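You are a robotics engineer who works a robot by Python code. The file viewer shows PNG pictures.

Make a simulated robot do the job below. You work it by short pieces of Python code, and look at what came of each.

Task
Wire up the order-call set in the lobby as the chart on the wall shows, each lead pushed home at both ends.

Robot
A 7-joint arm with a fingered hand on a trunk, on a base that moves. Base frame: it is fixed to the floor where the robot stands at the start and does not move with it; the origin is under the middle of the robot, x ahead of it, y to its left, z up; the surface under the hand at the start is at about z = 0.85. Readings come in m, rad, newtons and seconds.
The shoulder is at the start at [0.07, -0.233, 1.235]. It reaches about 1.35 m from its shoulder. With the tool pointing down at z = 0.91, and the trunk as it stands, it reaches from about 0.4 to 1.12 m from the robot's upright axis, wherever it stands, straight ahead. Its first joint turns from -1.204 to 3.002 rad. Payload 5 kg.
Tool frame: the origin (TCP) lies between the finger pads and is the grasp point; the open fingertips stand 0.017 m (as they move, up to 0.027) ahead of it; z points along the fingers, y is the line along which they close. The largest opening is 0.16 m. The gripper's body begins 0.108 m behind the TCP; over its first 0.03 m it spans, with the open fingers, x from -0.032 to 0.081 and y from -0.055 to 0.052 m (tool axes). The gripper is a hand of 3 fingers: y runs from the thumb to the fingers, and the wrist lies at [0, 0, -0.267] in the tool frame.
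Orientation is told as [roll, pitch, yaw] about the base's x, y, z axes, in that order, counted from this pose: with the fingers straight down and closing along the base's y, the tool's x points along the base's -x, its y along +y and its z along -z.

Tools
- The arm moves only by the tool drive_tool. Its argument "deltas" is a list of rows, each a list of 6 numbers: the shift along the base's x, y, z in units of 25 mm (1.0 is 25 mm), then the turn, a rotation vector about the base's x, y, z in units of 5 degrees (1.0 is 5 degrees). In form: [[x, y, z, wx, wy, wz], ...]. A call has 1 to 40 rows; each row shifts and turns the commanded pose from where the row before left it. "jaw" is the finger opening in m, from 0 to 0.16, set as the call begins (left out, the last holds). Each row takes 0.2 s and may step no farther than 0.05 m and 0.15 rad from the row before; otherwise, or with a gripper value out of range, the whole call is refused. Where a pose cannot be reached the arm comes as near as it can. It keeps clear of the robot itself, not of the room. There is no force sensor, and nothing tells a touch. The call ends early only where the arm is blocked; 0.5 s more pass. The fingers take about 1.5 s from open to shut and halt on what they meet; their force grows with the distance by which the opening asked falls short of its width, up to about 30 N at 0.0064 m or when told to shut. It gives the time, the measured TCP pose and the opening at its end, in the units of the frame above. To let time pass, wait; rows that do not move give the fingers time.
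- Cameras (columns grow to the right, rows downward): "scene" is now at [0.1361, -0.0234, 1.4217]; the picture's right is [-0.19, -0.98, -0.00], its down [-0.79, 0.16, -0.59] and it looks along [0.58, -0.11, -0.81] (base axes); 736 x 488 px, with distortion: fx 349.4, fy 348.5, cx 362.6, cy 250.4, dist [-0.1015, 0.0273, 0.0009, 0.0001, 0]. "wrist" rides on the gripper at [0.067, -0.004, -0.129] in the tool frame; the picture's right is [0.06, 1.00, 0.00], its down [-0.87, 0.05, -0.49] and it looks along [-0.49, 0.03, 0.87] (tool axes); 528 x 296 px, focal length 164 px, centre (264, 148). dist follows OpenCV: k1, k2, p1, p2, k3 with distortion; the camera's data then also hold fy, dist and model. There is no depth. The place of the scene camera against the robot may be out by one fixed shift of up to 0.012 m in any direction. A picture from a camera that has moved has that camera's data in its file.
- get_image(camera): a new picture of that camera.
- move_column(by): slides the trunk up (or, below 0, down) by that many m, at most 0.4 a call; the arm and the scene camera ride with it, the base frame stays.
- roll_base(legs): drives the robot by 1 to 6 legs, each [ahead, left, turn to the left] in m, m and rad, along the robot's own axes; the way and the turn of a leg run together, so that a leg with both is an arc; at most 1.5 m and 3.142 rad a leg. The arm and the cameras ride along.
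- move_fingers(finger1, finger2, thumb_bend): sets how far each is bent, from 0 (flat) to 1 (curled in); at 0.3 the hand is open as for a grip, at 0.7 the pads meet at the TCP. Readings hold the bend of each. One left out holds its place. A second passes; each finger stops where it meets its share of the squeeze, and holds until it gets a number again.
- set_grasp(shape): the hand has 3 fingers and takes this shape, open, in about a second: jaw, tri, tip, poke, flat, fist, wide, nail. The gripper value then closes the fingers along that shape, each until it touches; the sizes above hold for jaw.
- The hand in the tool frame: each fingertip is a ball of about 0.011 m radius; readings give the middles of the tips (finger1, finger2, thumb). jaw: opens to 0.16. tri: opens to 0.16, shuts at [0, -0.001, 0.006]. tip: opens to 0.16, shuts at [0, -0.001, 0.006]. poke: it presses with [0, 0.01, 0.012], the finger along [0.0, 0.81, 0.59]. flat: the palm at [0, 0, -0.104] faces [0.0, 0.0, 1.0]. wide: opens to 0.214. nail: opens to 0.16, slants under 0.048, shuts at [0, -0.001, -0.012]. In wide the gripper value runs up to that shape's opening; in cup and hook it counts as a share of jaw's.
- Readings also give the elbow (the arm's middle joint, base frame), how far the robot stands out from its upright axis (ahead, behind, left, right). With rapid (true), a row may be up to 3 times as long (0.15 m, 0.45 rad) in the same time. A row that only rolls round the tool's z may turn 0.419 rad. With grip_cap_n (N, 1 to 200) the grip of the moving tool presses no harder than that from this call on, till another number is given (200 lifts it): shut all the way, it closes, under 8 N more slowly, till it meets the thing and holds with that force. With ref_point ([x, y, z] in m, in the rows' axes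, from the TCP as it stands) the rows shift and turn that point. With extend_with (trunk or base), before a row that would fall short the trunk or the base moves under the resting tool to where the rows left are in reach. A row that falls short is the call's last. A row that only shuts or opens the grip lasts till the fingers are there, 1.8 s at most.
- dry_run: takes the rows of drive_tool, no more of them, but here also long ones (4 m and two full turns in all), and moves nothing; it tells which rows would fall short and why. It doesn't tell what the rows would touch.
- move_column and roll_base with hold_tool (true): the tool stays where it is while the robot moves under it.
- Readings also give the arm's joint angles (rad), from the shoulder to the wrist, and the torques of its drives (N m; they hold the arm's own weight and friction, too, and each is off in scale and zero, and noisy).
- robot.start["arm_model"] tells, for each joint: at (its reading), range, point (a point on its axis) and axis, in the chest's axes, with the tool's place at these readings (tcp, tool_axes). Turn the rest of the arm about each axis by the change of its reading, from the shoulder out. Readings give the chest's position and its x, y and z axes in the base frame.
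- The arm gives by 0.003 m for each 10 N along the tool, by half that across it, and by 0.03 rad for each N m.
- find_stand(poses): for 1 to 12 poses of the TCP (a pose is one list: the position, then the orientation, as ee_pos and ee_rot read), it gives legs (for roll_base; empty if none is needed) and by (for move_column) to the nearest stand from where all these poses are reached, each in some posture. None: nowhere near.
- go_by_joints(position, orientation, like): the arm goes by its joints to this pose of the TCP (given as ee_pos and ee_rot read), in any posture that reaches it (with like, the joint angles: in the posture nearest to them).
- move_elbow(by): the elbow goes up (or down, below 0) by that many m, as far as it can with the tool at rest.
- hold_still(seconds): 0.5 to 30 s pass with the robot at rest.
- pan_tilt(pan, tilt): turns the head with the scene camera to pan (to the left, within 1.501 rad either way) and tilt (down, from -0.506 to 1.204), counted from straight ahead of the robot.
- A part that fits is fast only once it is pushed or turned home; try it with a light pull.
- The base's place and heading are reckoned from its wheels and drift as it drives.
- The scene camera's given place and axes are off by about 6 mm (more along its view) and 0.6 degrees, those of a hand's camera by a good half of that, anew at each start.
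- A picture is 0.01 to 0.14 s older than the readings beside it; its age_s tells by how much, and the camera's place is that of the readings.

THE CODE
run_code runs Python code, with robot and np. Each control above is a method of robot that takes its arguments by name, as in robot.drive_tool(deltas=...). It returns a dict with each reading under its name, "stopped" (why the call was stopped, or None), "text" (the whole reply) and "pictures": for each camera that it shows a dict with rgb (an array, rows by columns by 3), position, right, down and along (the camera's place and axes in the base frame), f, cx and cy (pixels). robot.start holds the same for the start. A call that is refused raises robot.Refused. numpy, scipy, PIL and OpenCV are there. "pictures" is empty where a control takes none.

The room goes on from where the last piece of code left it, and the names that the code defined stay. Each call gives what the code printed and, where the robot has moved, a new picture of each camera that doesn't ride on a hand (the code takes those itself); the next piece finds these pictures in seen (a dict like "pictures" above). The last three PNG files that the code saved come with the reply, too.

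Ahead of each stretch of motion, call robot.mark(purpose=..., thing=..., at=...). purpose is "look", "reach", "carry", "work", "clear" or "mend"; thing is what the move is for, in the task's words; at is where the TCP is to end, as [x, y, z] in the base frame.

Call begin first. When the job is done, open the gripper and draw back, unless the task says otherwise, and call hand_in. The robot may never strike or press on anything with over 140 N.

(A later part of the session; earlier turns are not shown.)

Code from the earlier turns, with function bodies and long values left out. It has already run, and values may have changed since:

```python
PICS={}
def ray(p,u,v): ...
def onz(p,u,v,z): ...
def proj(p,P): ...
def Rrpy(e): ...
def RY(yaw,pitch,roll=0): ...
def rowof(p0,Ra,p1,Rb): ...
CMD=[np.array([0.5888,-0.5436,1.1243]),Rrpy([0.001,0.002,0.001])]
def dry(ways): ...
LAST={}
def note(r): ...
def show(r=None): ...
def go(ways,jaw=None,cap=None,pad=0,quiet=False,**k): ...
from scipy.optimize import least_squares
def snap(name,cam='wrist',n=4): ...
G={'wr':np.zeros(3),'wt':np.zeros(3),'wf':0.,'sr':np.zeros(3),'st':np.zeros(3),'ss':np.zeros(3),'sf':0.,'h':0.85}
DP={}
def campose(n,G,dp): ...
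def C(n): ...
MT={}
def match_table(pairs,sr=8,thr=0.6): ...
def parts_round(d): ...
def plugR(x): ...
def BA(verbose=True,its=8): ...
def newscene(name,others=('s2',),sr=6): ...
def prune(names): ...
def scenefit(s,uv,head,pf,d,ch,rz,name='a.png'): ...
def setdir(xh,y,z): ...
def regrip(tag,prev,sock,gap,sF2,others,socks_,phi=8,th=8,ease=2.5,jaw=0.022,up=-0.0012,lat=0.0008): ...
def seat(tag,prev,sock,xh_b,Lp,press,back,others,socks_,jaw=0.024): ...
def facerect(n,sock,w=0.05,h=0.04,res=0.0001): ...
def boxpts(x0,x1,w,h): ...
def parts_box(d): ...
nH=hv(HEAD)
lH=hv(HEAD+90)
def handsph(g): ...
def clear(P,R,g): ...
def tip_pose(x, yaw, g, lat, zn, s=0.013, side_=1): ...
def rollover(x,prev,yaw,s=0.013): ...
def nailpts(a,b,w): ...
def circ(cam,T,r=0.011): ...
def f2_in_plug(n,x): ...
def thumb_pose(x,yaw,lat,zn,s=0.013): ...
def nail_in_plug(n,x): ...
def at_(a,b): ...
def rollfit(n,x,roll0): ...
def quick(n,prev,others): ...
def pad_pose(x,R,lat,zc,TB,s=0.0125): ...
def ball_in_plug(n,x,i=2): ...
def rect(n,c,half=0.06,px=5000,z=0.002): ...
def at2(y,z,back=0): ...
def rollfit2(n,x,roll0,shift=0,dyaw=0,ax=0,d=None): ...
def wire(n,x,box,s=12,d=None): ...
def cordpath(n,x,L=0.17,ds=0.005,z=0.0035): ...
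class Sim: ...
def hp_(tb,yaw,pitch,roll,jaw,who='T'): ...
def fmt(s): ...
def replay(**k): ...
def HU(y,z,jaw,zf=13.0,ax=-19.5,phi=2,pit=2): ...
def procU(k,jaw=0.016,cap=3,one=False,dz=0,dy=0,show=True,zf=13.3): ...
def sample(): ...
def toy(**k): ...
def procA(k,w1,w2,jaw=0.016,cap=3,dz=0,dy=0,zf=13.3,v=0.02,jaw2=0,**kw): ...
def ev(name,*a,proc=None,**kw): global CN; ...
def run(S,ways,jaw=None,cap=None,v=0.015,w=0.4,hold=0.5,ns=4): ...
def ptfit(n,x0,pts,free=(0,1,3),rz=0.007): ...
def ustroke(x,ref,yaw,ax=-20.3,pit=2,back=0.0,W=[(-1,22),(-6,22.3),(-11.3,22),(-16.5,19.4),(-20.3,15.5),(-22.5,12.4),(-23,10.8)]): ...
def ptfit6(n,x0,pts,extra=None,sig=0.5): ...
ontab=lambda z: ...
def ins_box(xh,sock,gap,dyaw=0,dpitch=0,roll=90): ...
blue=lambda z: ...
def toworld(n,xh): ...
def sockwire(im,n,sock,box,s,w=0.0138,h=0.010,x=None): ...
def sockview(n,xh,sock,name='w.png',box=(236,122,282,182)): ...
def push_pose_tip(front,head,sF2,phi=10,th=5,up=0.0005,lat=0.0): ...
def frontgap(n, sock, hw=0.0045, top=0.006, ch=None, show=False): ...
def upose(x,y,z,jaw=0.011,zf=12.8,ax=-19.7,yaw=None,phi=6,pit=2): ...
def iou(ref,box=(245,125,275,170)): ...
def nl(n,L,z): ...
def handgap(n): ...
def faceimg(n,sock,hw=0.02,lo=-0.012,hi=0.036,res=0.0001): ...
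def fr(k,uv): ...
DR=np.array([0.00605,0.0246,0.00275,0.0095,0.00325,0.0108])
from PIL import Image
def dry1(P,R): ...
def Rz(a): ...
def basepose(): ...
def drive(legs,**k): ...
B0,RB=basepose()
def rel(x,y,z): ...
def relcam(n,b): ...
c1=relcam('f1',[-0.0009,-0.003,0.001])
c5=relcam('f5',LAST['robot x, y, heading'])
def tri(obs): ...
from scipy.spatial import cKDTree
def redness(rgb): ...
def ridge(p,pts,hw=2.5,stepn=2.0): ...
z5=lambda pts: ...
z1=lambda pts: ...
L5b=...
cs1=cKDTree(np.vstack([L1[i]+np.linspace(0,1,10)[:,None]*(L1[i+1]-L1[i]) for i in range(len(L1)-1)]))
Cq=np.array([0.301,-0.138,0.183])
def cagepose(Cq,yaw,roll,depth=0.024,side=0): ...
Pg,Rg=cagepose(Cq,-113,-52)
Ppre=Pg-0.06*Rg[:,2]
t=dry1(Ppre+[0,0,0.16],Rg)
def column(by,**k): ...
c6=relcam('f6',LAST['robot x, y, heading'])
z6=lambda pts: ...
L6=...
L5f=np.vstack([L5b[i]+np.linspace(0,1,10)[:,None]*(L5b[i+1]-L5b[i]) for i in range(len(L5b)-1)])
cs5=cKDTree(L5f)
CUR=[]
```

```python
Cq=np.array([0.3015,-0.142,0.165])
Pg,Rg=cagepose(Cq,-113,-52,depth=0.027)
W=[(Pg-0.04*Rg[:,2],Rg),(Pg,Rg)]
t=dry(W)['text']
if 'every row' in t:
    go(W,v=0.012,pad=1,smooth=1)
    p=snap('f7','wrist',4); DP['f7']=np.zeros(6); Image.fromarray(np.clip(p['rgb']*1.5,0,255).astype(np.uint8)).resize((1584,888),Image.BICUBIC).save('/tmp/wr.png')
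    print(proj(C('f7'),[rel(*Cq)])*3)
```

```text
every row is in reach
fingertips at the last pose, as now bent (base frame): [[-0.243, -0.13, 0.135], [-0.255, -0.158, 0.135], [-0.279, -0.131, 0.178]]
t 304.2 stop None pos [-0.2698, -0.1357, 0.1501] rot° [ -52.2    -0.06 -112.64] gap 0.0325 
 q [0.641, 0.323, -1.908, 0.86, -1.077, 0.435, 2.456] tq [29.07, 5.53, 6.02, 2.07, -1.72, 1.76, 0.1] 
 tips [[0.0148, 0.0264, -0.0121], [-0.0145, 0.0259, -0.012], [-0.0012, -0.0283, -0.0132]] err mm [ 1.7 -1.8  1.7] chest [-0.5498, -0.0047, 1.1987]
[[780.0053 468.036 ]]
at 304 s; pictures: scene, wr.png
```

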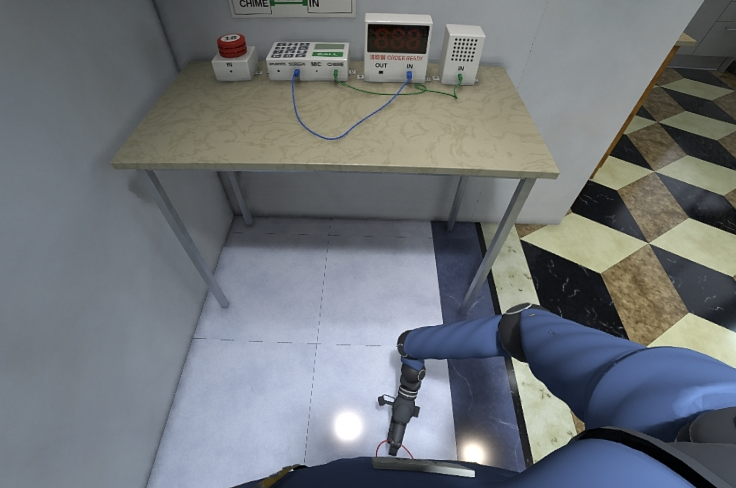

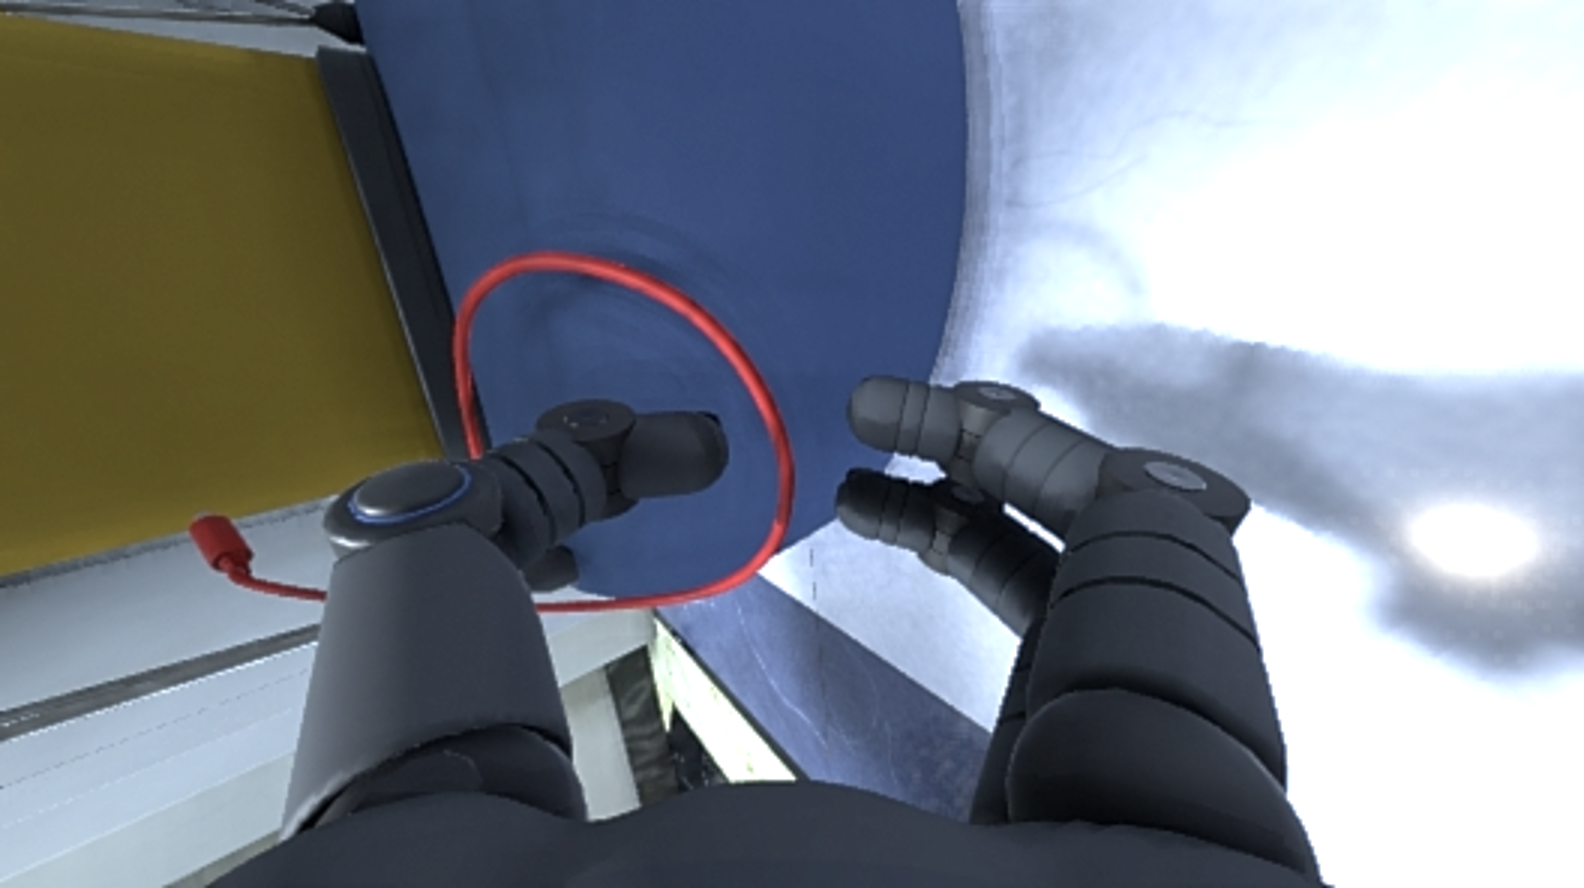

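```python
go([(CMD[0],CMD[1])],jaw=0.0,cap=10,nmin=3,pad=1)
p=snap('f8','wrist',3); DP['f8']=np.zeros(6); Image.fromarray(np.clip(p['rgb']*1.5,0,255).astype(np.uint8)).resize((1584,888),Image.BICUBIC).save('/tmp/wr.png')
```

```text
t 306.7 stop None pos [-0.2697, -0.1357, 0.1501] rot° [ -52.2    -0.06 -112.64] gap 0.0 
 q [0.641, 0.323, -1.908, 0.86, -1.077, 0.435, 2.456] tq [30.41, 5.9, 5.59, 2.03, -1.72, 1.63, 0.05] 
 tips [[0.0152, 0.0059, -0.0112], [-0.0155, 0.0062, -0.0108], [0.0, -0.0084, -0.0123]] err mm [ 1.8 -1.8  1.7] chest [-0.5498, -0.0047, 1.1987]
at 307 s; pictures: scene, wr.png
```

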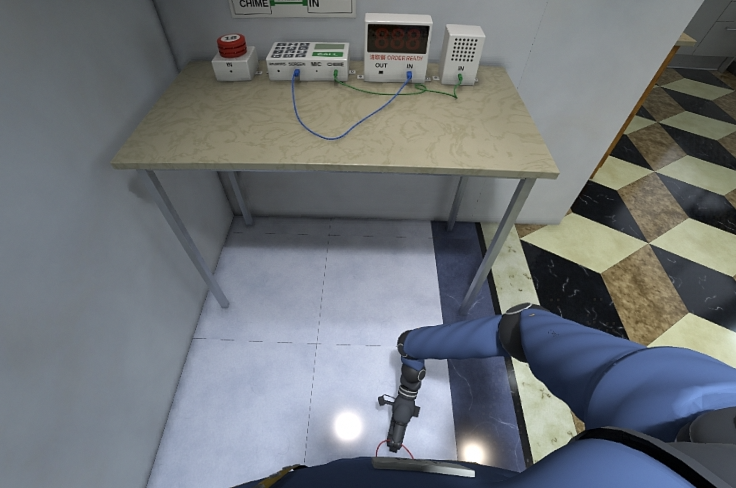

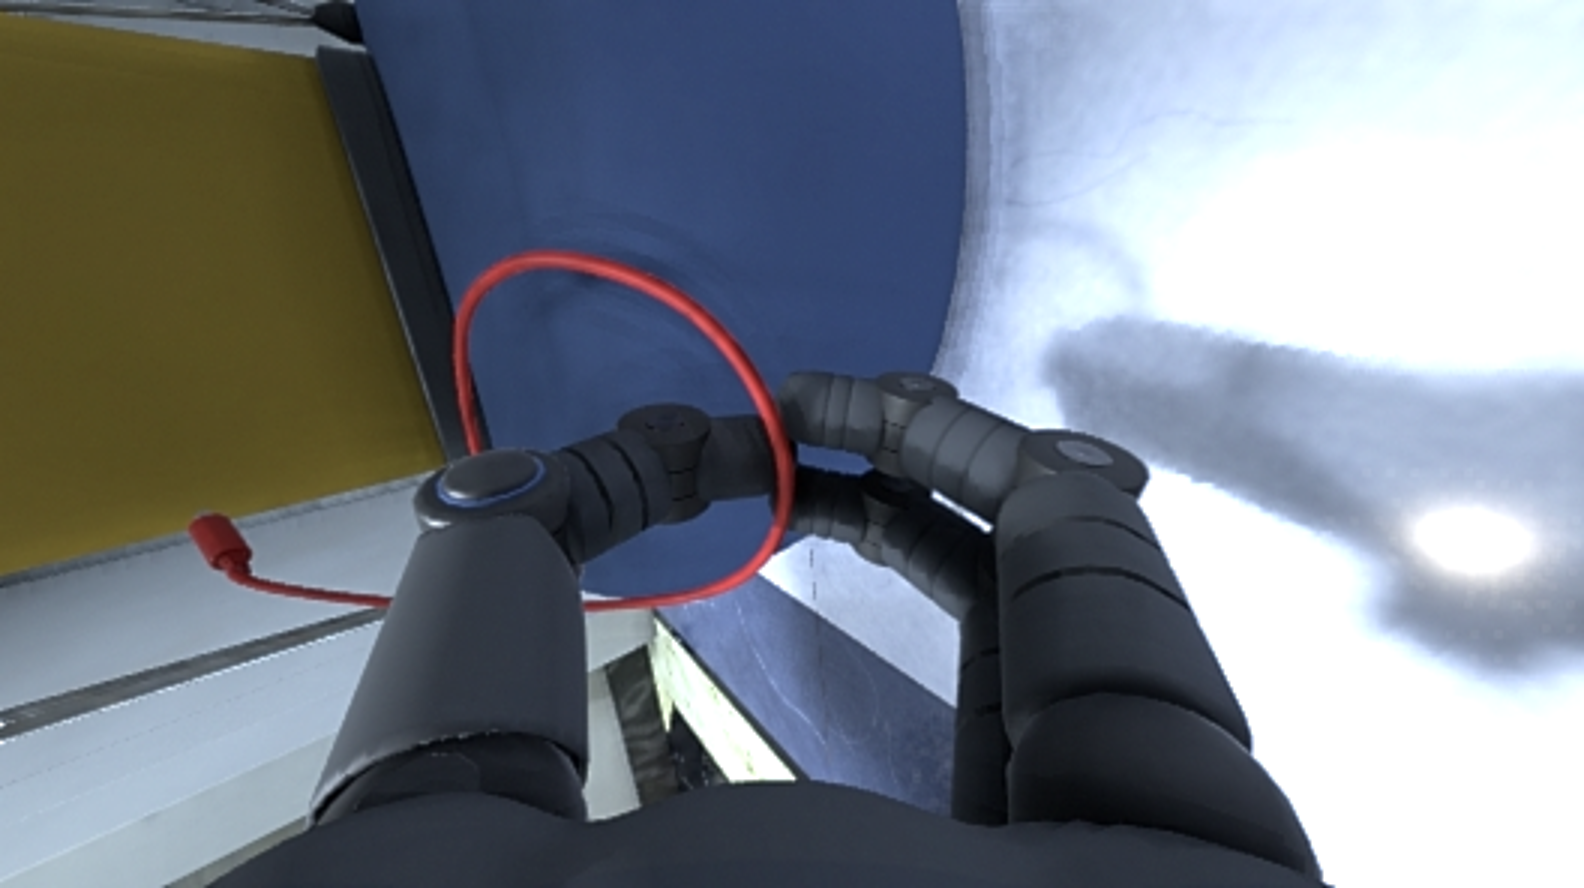

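```python
robot.mark(purpose='mend',thing='red lead: lift it off my base',at=rel(0.42,-0.13,0.55).round(3).tolist())
W=[(rel(0.33,-0.145,0.22),RY(-110,0,-40)),(rel(0.39,-0.14,0.38),RY(-100,0,-15)),(rel(0.42,-0.13,0.55),RY(-90,0,0))]
t=dry(W)['text']
if 'every row' in t:
    go(W,v=0.018,pad=1,smooth=3)
    p=snap('f9','wrist',1); DP['f9']=np.zeros(6); Image.fromarray(np.clip(p['rgb']*1.3,0,255).astype(np.uint8)).resize((1584,888),Image.BICUBIC).save('/tmp/wr.png')
```

```text
would fall short: row 3 (row 3: joint 5, 7 at its end (1 is at the shoulder); short by 0.044 m and 0.07 rad; another posture of the arm reaches the last pose; with extend_with the robot looks for a place from which the rows are in reach)
fingertips at the last pose, as now bent (base frame): [[-0.126, -0.116, 0.563], [-0.126, -0.146, 0.564], [-0.139, -0.131, 0.565]]
at 307 s; pictures: scene
```

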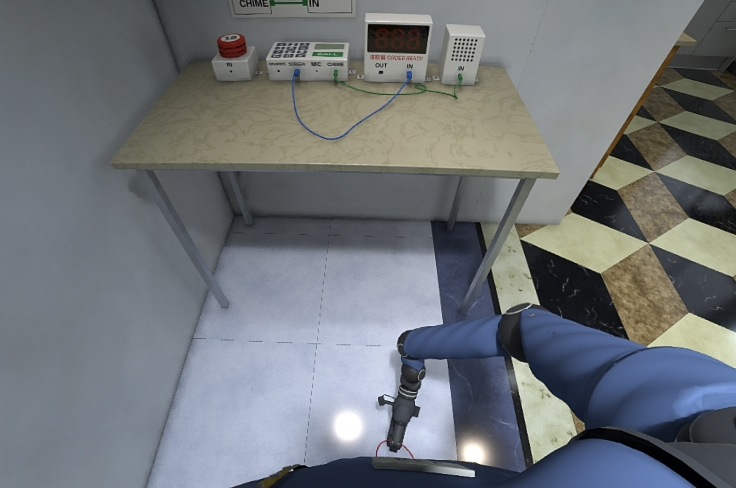

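```python
W=[(rel(0.33,-0.145,0.22),RY(-108,0,-42)),(rel(0.39,-0.14,0.38),RY(-88,0,-22)),(rel(0.44,-0.11,0.58),RY(-50,0,0))]
t=dry(W)['text']
if 'every row' in t:
    go(W,v=0.018,pad=1,smooth=3)
    p=snap('f9','wrist',1); DP['f9']=np.zeros(6); Image.fromarray(np.clip(p['rgb']*1.3,0,255).astype(np.uint8)).resize((1584,888),Image.BICUBIC).save('/tmp/wr.png')
```

```text
every row is in reach
fingertips at the last pose, as now bent (base frame): [[-0.118, -0.096, 0.593], [-0.099, -0.12, 0.595], [-0.118, -0.116, 0.595]]
t 313.2 stop None pos [-0.1118, -0.112, 0.5822] rot° [  0.    -0.23 -49.9 ] gap 0.0 
 q [1.333, 0.559, -1.99, 2.251, -1.265, -0.503, 2.527] tq [37.46, 1.91, 12.48, 4.51, -0.01, 0.58, 0.2] 
 tips [[0.0147, 0.0014, -0.0113], [-0.0153, 0.0021, -0.013], [0.0002, -0.0064, -0.0139]] err mm [ 1.6 -1.7  2.2] chest [-0.5501, -0.0036, 1.1965]
at 313 s; pictures: scene, wr.png
```

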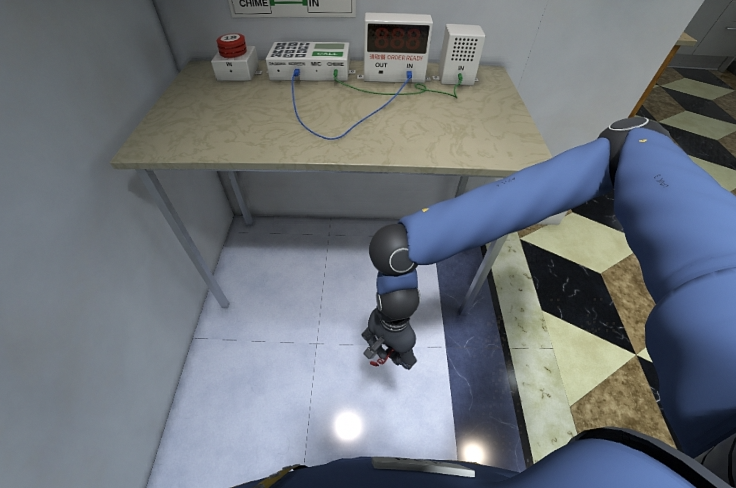

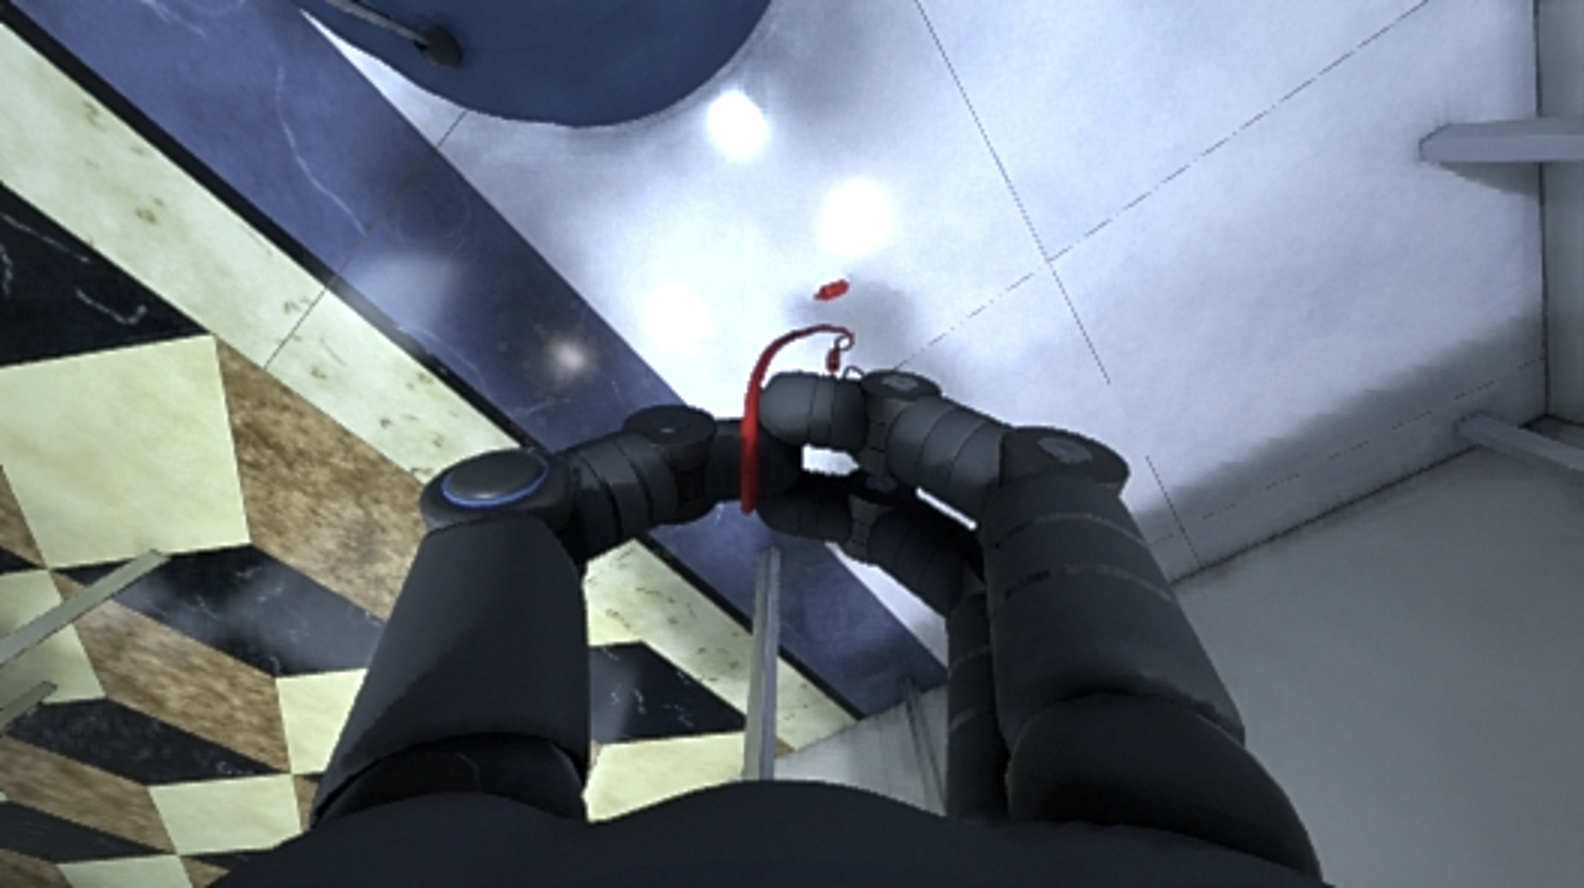

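```python
for yaw,roll in ((70,0),(70,-20),(70,-35)):
    print(yaw,roll)
    t=dry([(rel(0.48,0.05,0.80),RY(0,0,0)),(rel(0.50,0.28,1.10),RY(yaw,0,roll)),(rel(0.60,0.30,1.06),RY(yaw,0,roll)),(rel(0.42,0.32,0.75),RY(yaw,0,0))])
```

```text
70 0
every row is in reach
fingertips at the last pose, as now bent (base frame): [[-0.139, 0.305, 0.764], [-0.129, 0.334, 0.764], [-0.126, 0.317, 0.766]]
70 -20
every row is in reach
fingertips at the last pose, as now bent (base frame): [[-0.139, 0.305, 0.764], [-0.129, 0.334, 0.764], [-0.126, 0.317, 0.766]]
70 -35
would fall short: row 2, 3 (row 2: the arm would meet the robot's body; short by 0.045 m and 0.157 rad; another posture of the arm reaches the last pose; with extend_with the robot looks for a place from which the rows are in reach)
fingertips at the last pose, as now bent (base frame): [[-0.139, 0.305, 0.764], [-0.129, 0.334, 0.764], [-0.126, 0.317, 0.766]]
at 317 s; pictures: scene
```

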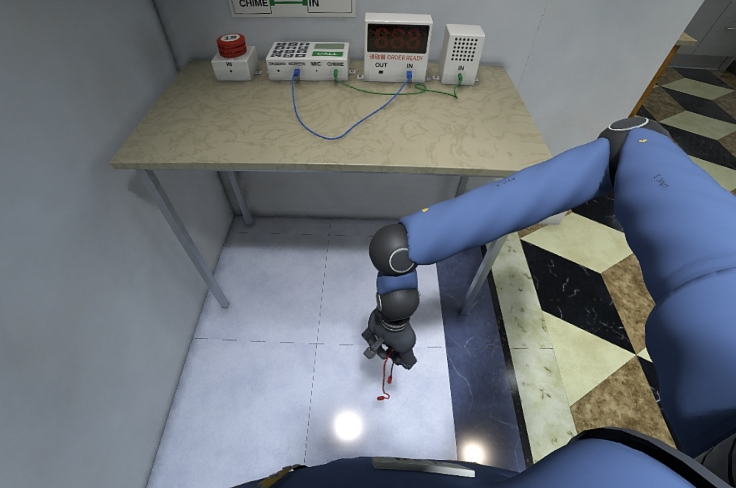

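```python
ps=seen['scene']
for uv in [(382,398),(389,380)]:
    o,d=ray(ps,*uv); X=o+d*(LAST['ee_pos'][0]-o[0])/d[0]; print('plug',X, 'below TCP',LAST['ee_pos'][2]-X[2])
robot.mark(purpose='mend',thing='red lead: carry it back to the table',at=[0.58,0.30,1.24])
go([(rel(0.47,0.03,0.80),RY(0,0,0)),(rel(0.50,0.28,1.11),RY(70,0,0))],v=0.028,smooth=4)
column(0.16)
print(LAST['elbow'],LAST['stands out'])
p=snap('f10','wrist',1); DP['f10']=np.zeros(6); Image.fromarray(np.clip(p['rgb']*1.3,0,255).astype(np.uint8)).resize((1584,888),Image.BICUBIC).save('/tmp/wr.png')
```

```text
plug [-0.1118 -0.1053  0.2158] below TCP 0.3664036524513108
plug [-0.1118 -0.1173  0.3992] below TCP 0.1830324849125201
t 322.8 stop None pos [-0.0531, 0.2798, 1.1114] rot° [-0.11 -0.46 69.9 ] gap 0.0 
 q [2.279, -0.075, -1.676, 1.833, -1.197, 0.627, 0.773] tq [36.36, 14.62, 13.5, -12.28, 0.03, 0.5, 0.27] 
 tips [[0.0147, 0.0014, -0.0113], [-0.0153, 0.0021, -0.013], [0.0002, -0.0064, -0.0139]] err mm [-0.1  0.2  1.4] chest [-0.5487, -0.0018, 1.1967]
t 325.4 stop None pos [-0.0532, 0.2776, 1.2707] rot° [-0.11 -0.46 69.9 ] gap 0.0 
 q [2.286, -0.077, -1.682, 1.834, -1.187, 0.63, 0.777] tq [36.17, 15.59, 13.12, -14.04, 0.06, 0.53, 0.28] 
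 tips [[0.0147, 0.0014, -0.0113], [-0.0153, 0.0021, -0.013], [0.0002, -0.0064, -0.0139]] err mm [-0.2 -2.   0.7] chest [-0.5496, -0.0005, 1.3562]
[-0.064, -0.1541, 1.7174] [0.592, 0.28, 0.336, 0.308]
at 326 s; pictures: scene, wr.png
```

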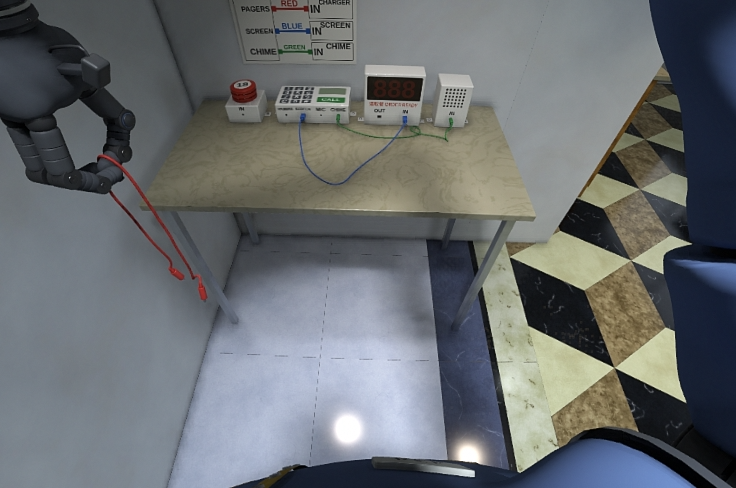

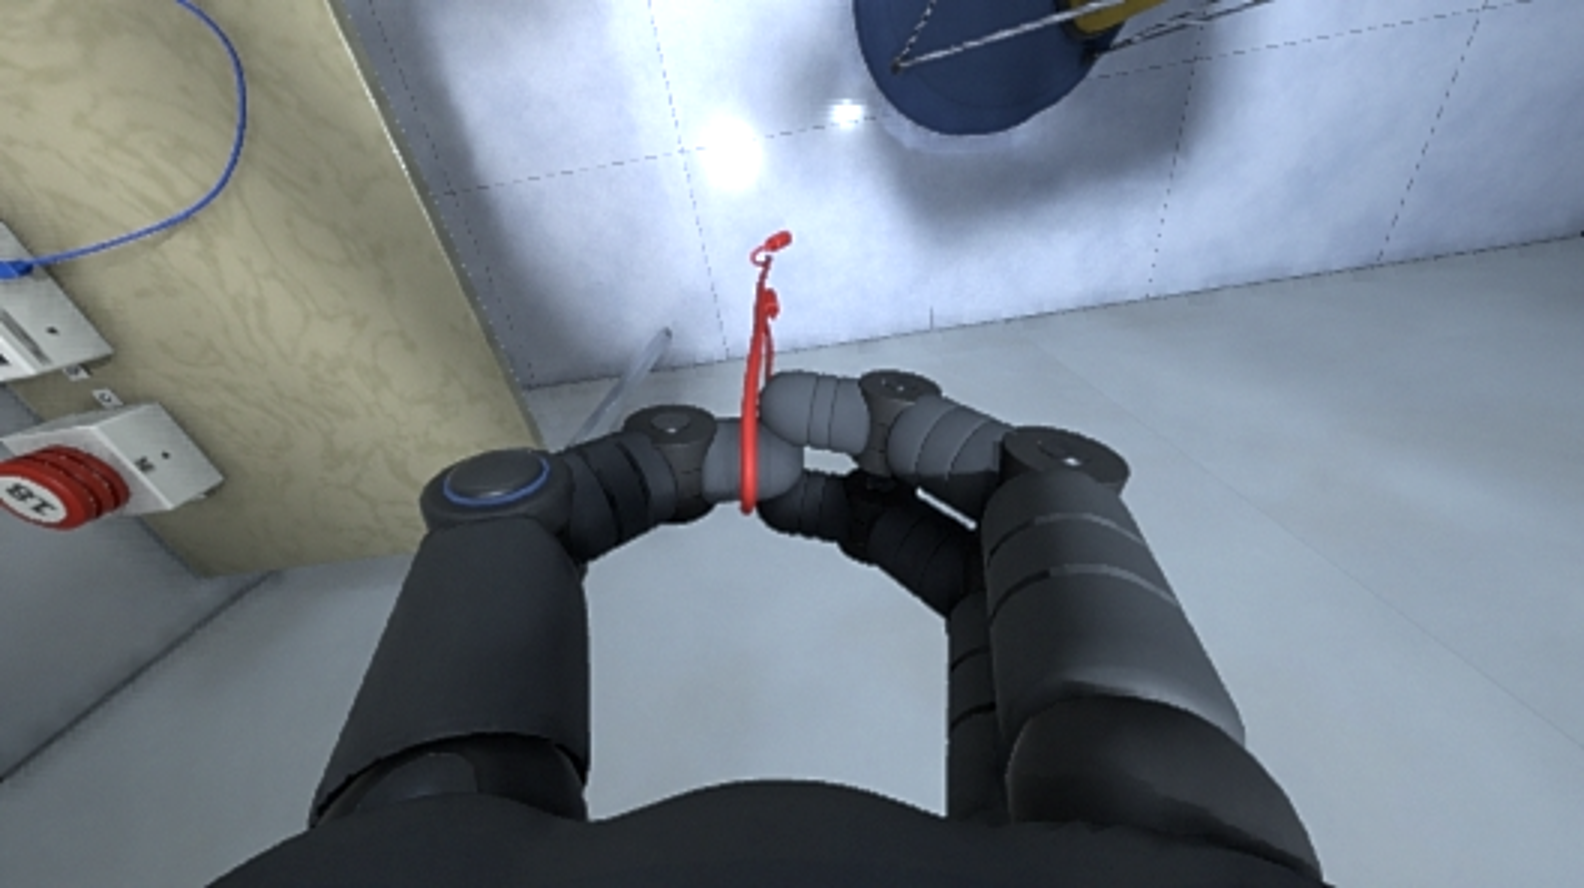

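```python
ps=seen['scene']; pw=C('f10')
A_,e=tri([(ps,(203,292)),(pw,(259,80))]); B_,e2=tri([(ps,(176,274)),(pw,(256,100))]); print(A_,e,B_,e2)
if min(A_[2],B_[2])>0.92:
    drive([[0.545,0,0]])
    p=snap('f11','wrist',1); DP['f11']=np.zeros(6); Image.fromarray(np.clip(p['rgb']*1.3,0,255).astype(np.uint8)).resize((1584,888),Image.BICUBIC).save('/tmp/wr.png')
```

```text
[-0.0471  0.2555  0.991 ] [[-0.5, 0.3], [-0.3, -0.3]] [-0.0324  0.2895  1.0366] [[0.6, -0.2], [0.3, 0.3]]
t 329.4 stop None pos [0.49, 0.2732, 1.2717] rot° [ 0.   -0.34 69.39] gap 0.0 
 q [2.288, -0.077, -1.679, 1.838, -1.187, 0.63, 0.78] tq [36.38, 14.92, 13.69, -13.78, 0.03, 0.7, 0.26] 
 tips [[0.0147, 0.0014, -0.0113], [-0.0153, 0.0021, -0.013], [0.0002, -0.0064, -0.0139]] err mm [6.4 0.2 1.7] chest [-0.0084, -0.0037, 1.3577]
[-0.0182, -0.003, -0.008]
at 330 s; pictures: scene, wr.png
```

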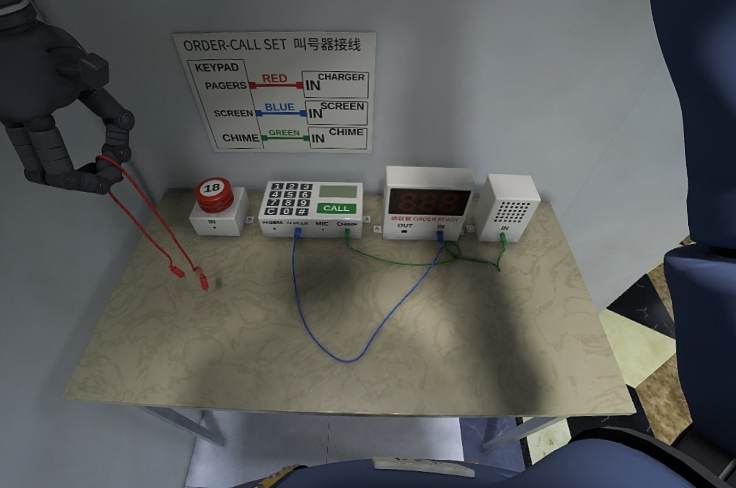

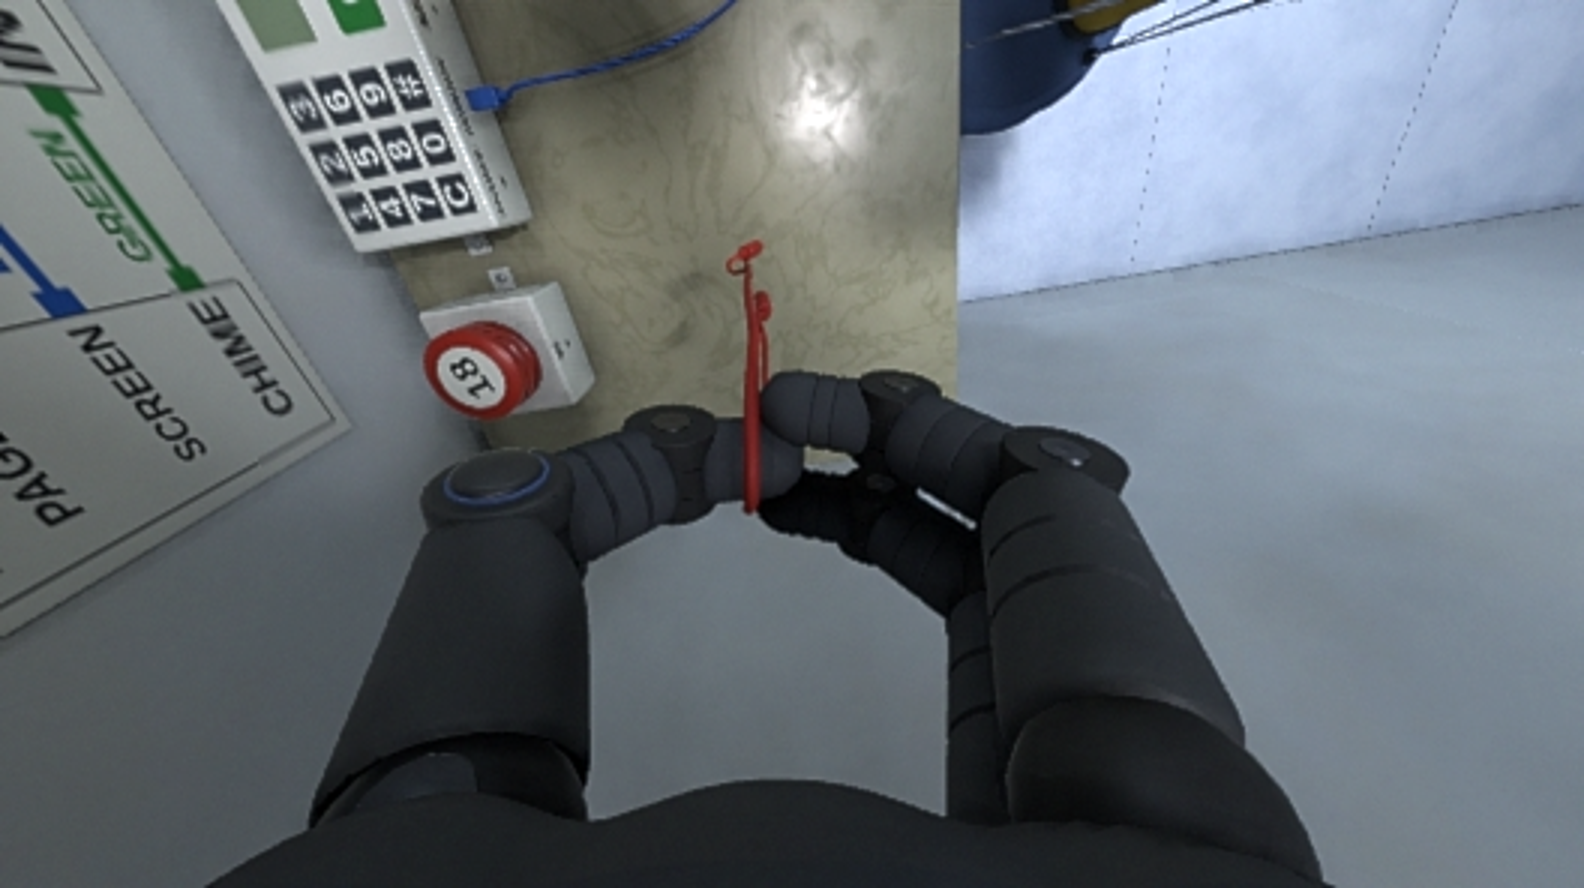

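```python
CMD[0]=np.array(LAST['ee_pos']); CMD[1]=Rrpy(LAST['ee_rot'])
R70=RY(75,0,0)
W1=[((0.60,0.255,1.215),R70),((0.635,0.25,1.165),R70)]
W2=[((0.615,0.265,1.125),R70),((0.575,0.30,1.09),R70),((0.43,0.33,0.96),R70),((0.39,0.335,0.90),R70)]
t=dry(W1+W2)['text']
if 'every row' in t:
    robot.mark(purpose='mend',thing='red lead: lay it on the table',at=[0.39,0.335,0.90])
    go(W1+W2,v=0.016,smooth=3,pad=1)
    p=snap('f12','wrist',1); DP['f12']=np.zeros(6); Image.fromarray(np.clip(p['rgb']*1.3,0,255).astype(np.uint8)).resize((1584,888),Image.BICUBIC).save('/tmp/wr.png')
```

```text
every row is in reach
fingertips at the last pose, as now bent (base frame): [[0.383, 0.321, 0.912], [0.391, 0.35, 0.912], [0.395, 0.333, 0.914]]
t 339.9 stop None pos [0.3872, 0.3343, 0.8982] rot° [ 0.06 -0.11 74.77] gap 0.0 
 q [1.805, -0.375, -1.948, 1.861, -1.07, 0.077, 0.897] tq [36.45, 8.33, 15.15, -5.25, 0.21, 0.51, 0.28] 
 tips [[0.0147, 0.0014, -0.0113], [-0.0154, 0.0007, -0.0124], [0.0002, -0.0064, -0.0139]] err mm [-2.8 -0.7 -1.8] chest [-0.0117, -0.0022, 1.3566]
at 340 s; pictures: scene, wr.png
```

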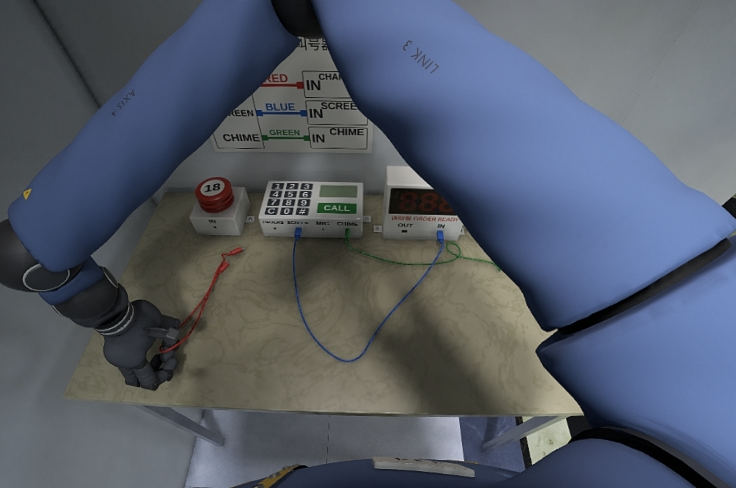

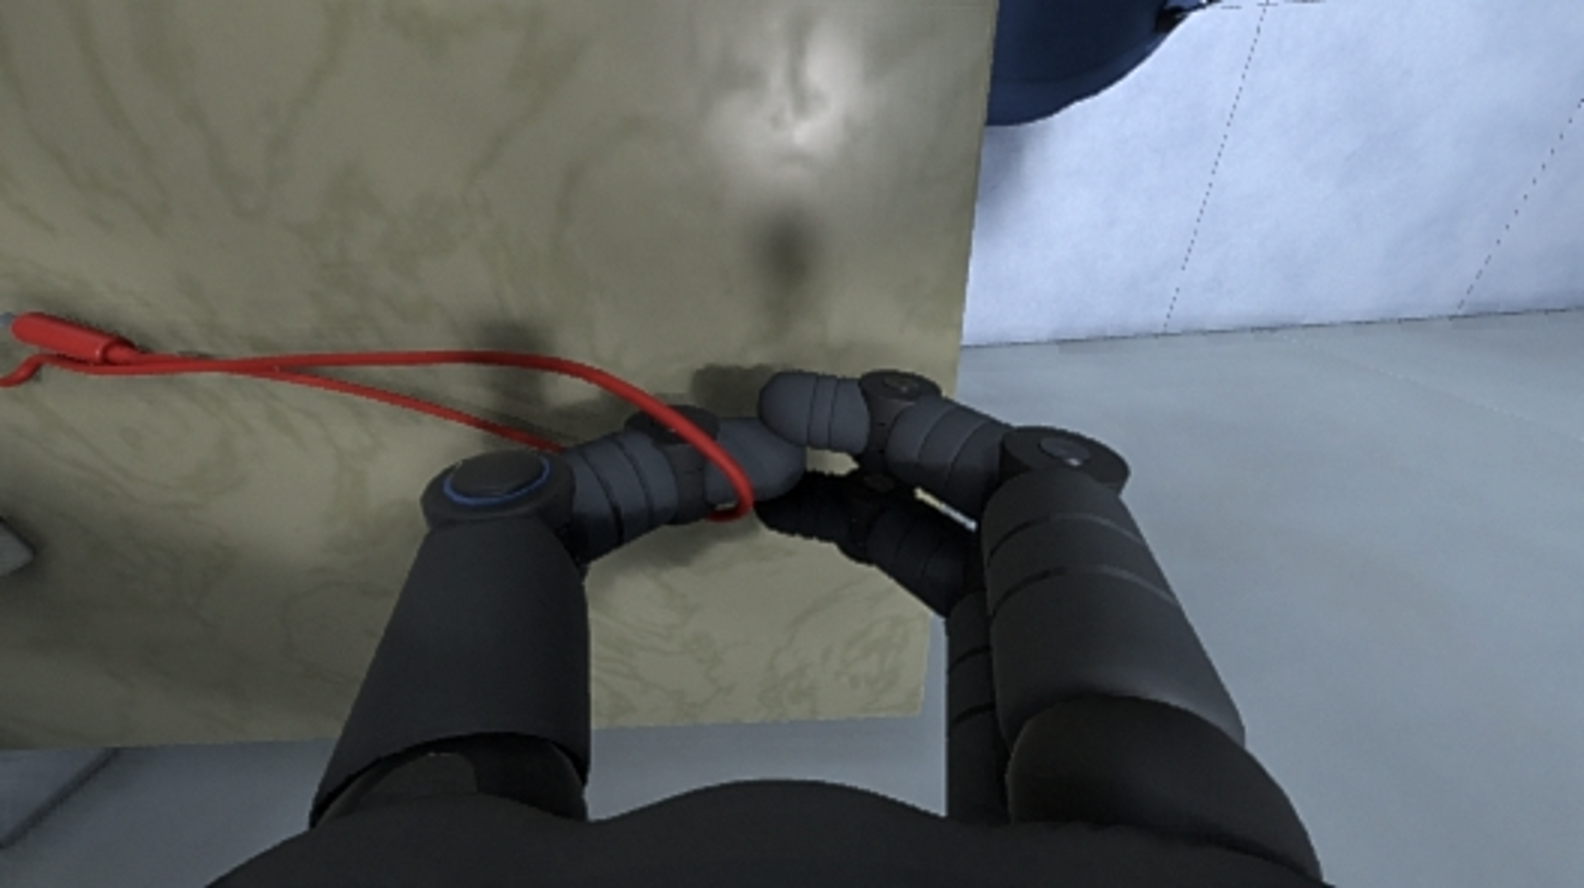

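```python
p=snap('s23','scene'); DP['s23']=np.zeros(6); match_table([('s23','s2'),('s23','s21')],sr=16)
def rigid(a,b):
    xa,xb,s=MT[(a,b)]
    def hit(n,xy):
        R,t,fs=campose(n,G,DP[n]); d=xy@R[:,:2].T/fs+R[:,2]; return t[:2]+d[:,:2]*((G['h']-t[2])/d[:,2:3])
    A=hit(a,xa);Bq=hit(b,xb)
    def f(v): c,s_=np.cos(v[2]),np.sin(v[2]); return (A@np.array([[c,s_],[-s_,c]])+v[:2]-Bq).ravel()*1e3
    r=least_squares(f,np.zeros(3),loss='soft_l1',f_scale=0.5,x_scale=0.001); print(a,b,'shift mm',r.x[:2]*1e3,'yaw°',np.degrees(r.x[2]),'med res',np.median(np.abs(r.fun))); return r.x
v1=rigid('s23','s2'); v2=rigid('s23','s21')
Image.fromarray(p['rgb'][225:385,130:290]).resize((1120,1120),Image.BICUBIC).save('/tmp/sc.png')
```

```text
s23 s2 466 med shift [2.4 3.2] | s23 s21 569 med shift [2.5 3. ] | 
s23 s2 shift mm [-3.4304 -1.0264] yaw° -0.11778159867159277 med res 0.13394200083091667
s23 s21 shift mm [-3.4393 -1.0232] yaw° -0.11858241147835931 med res 0.11023709119331593
at 342 s; pictures: sc.png
```

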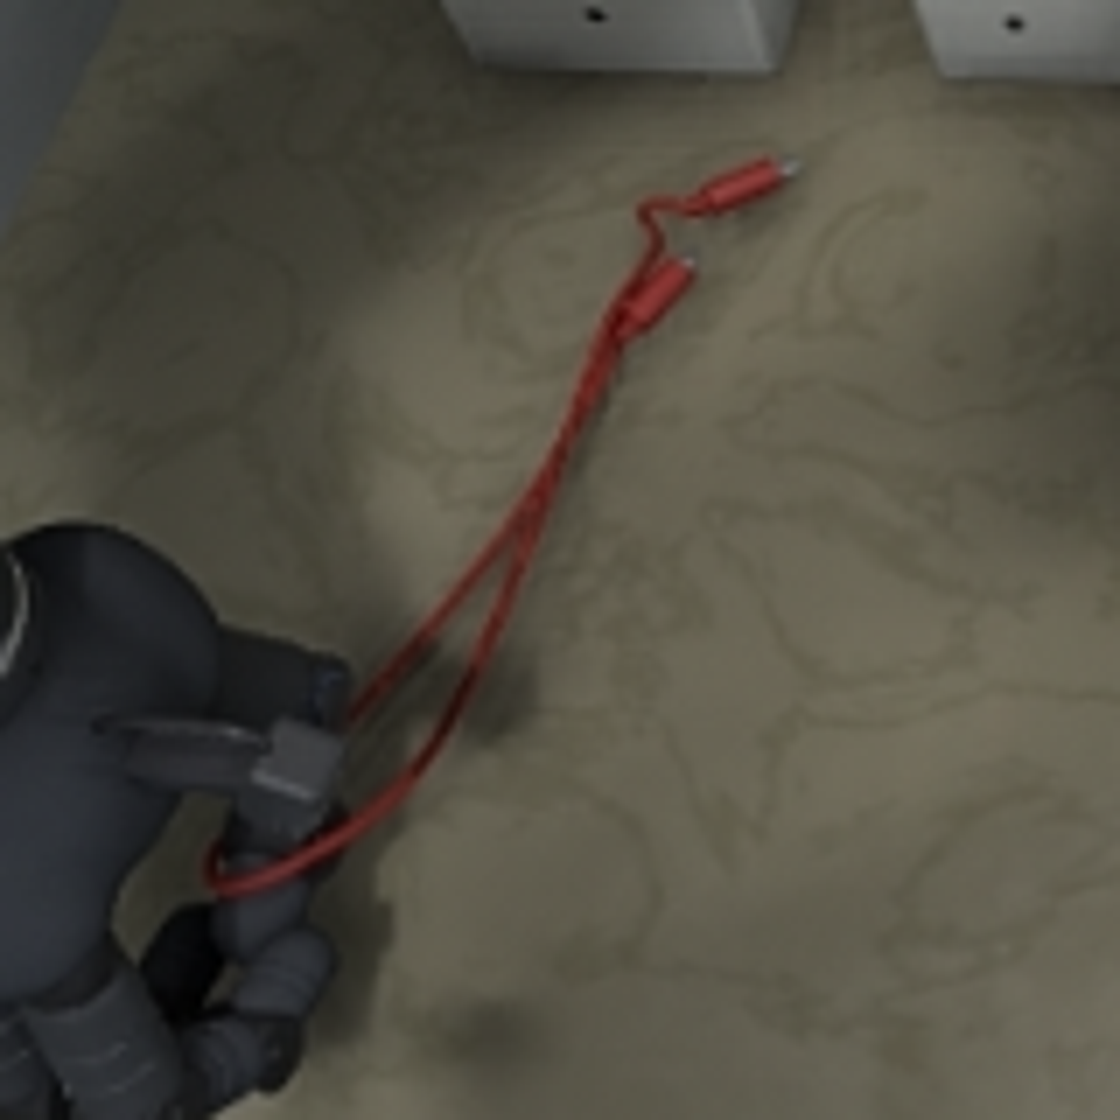

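```python
OT=np.array([v1[0],v1[1],0]); OR=Rz(v1[2])
def fixpic(p):
    p=dict(p); p['position']=OR@np.array(p['position'])+OT
    for k in('right','down','along'): p[k]=OR@np.array(p[k])
    p.pop('_R',None); return p
def note(r):
    r=dict(r)
    if 'ee_pos' in r:
        r['ee_pos']=np.round(OR@np.array(r['ee_pos'])+OT,4).tolist(); e=list(r['ee_rot']); e[2]+=v1[2]; r['ee_rot']=e
        r['chest position']=np.round(OR@np.array(r['chest position'])+OT,4).tolist()
    LAST.clear(); LAST.update(r); return r
def snap(name,cam='wrist',n=4):
    ps=[robot.get_image(camera=cam)['pictures'][cam] for _ in range(n)]
    p=fixpic(ps[-1]); p['rgb']=np.round(np.mean([q['rgb'].astype(float) for q in ps],0)).astype(np.uint8)
    p['ee_pos']=np.array(LAST['ee_pos']);p['ee_R']=Rrpy(LAST['ee_rot']);p['tips']=np.array(LAST['fingertips']);p['cmd']=(CMD[0].copy(),CMD[1].copy())
    PICS[name]=p; return p
note(dict(LAST)); CMD[0]=OR@CMD[0]+OT+np.array([-0.002,0,-0.001]); CMD[1]=OR@CMD[1]
prune(['s23','s22']); DP['s23']=np.zeros(6); newscene('s23',('s2','s21')); BA(1)
xa=scenefit('s23',(130+778/7-.43,225+172/7-.43),-62,parts_round,DR,1,DR[0],'a.png')
xb=scenefit('s23',(130+686/7-.43,225+270/7-.43),-35,parts_round,DR,1,DR[0],'b.png')
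for nm,q in (('B front',xb[:3]),('B back',xb[:3]-0.0246*plugR(xb)[:,0]),('B tip',xb[:3]+0.0095*plugR(xb)[:,0])): print(nm,np.round((q-xa[:3])@plugR(xa)*1e3,1))
for uv in [(700,205),(650,208),(642,218),(657,240),(645,270),(618,310),(600,360)]:
    q=onz(C('s23'),130+uv[0]/7-.43,225+uv[1]/7-.43,G['h']+0.003); print(np.round((q-xa[:3])@plugR(xa)*1e3,1))
print(xa[:3]@nH,xa[:3]@lH)
```

```text
s23 s2 484 med shift [-0.  0.] | s23 s21 590 med shift [0. 0.] | 
wr° [ 0.06  0.26 -0.26] wt mm [ 1.1 -1.3 -5.8] wf 0.0021 sf -0.0003 h 0.8492 ± 0.002 touch []
match med 0.16 big obs {('kscreen', 'k2b'): [-0.1, -2.6]}
   s23 [-0.  0. -0.] [ 0.1 -0.  -0.2]
plug [0.6862 0.2284 0.8552] -66.0
plug [0.6461 0.2558 0.8552] -34.8
B front [-41.4 -25.5  -0. ]
B back [-62.4 -38.2  -0. ]
B tip [-33.2 -20.5  -0. ]
[-25.8   2.7  -3.1]
[-42.3  10.7  -3.1]
[-46.2   7.7  -3.1]
[-44.3  -4.7  -3.1]
[-52.1 -15.5  -3.1]
[-65.6 -27.7  -3.1]
[-77.3 -45.2  -3.1]
0.6494296778918351 0.31830007037363156
at 345 s; pictures: a.png, b.png
```

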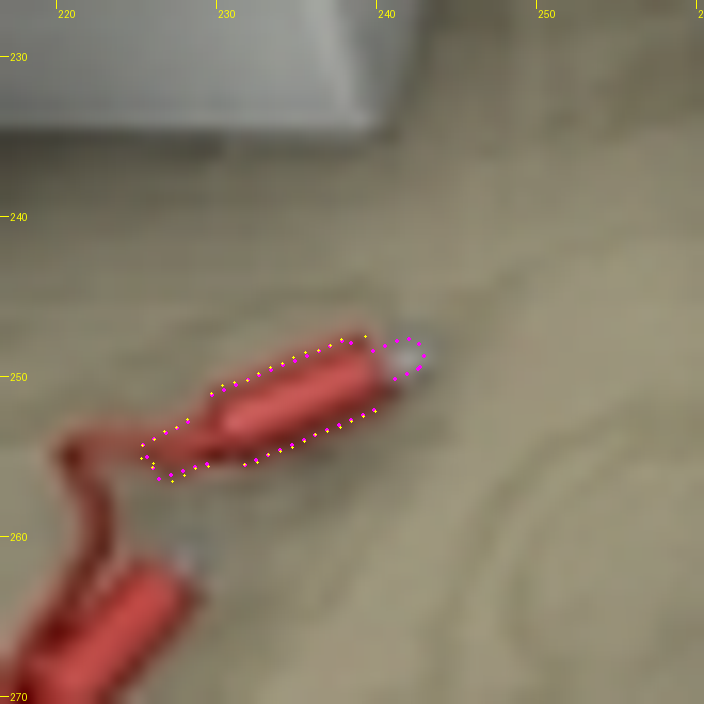

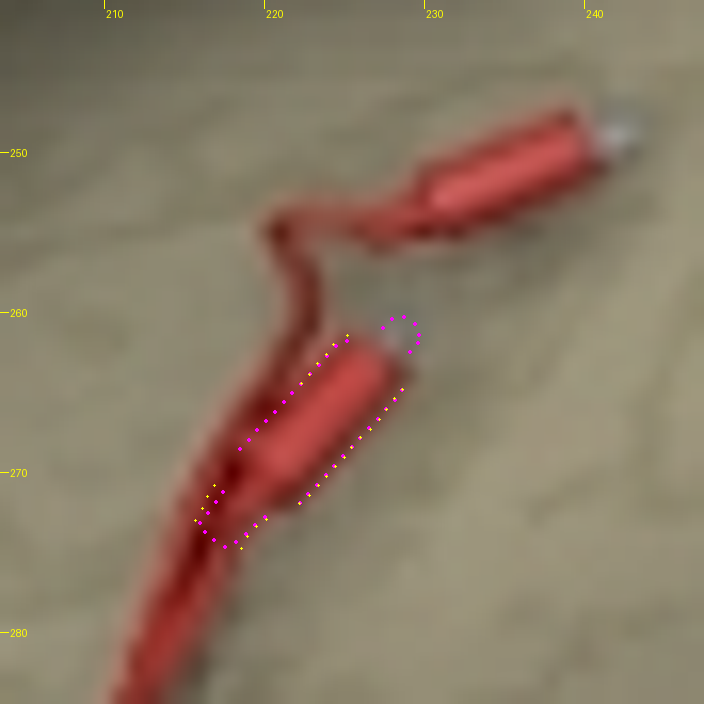

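```python
W=[((0.345,0.28,0.885),RY(88,0,0)),((0.305,0.19,0.875),RY(97,0,0))]
t=dry(W)['text']
if 'every row' in t:
    robot.mark(purpose='mend',thing='red lead: draw it clear of the charger',at=[0.305,0.19,0.875])
    go(W,v=0.016,smooth=2,pad=1)
    p=snap('s24','scene'); DP['s24']=DP['s23'].copy()
    Image.fromarray(p['rgb'][225:425,130:330]).resize((1200,1200),Image.BICUBIC).save('/tmp/sc.png')
    p=snap('f13','wrist',1); DP['f13']=np.zeros(6); Image.fromarray(np.clip(p['rgb']*1.3,0,255).astype(np.uint8)).resize((1584,888),Image.BICUBIC).save('/tmp/wr.png')
```

```text
every row is in reach
fingertips at the last pose, as now bent (base frame): [[0.308, 0.176, 0.887], [0.306, 0.206, 0.887], [0.315, 0.192, 0.889]]
t 349.8 stop None pos [0.3061, 0.1904, 0.8752] rot° [ 0.06 -0.06 96.83] gap 0.0 
 q [1.751, -0.26, -1.993, 2.213, -1.089, -0.131, 0.703] tq [36.26, 4.17, 14.15, -1.6, -0.01, 0.57, 0.29] 
 tips [[0.0147, 0.0014, -0.0113], [-0.0154, 0.0007, -0.0124], [0.0002, -0.0064, -0.0139]] err mm [1.1 0.4 0.2] chest [-0.0142, -0.0039, 1.357]
at 351 s; pictures: scene, sc.png, wr.png
```

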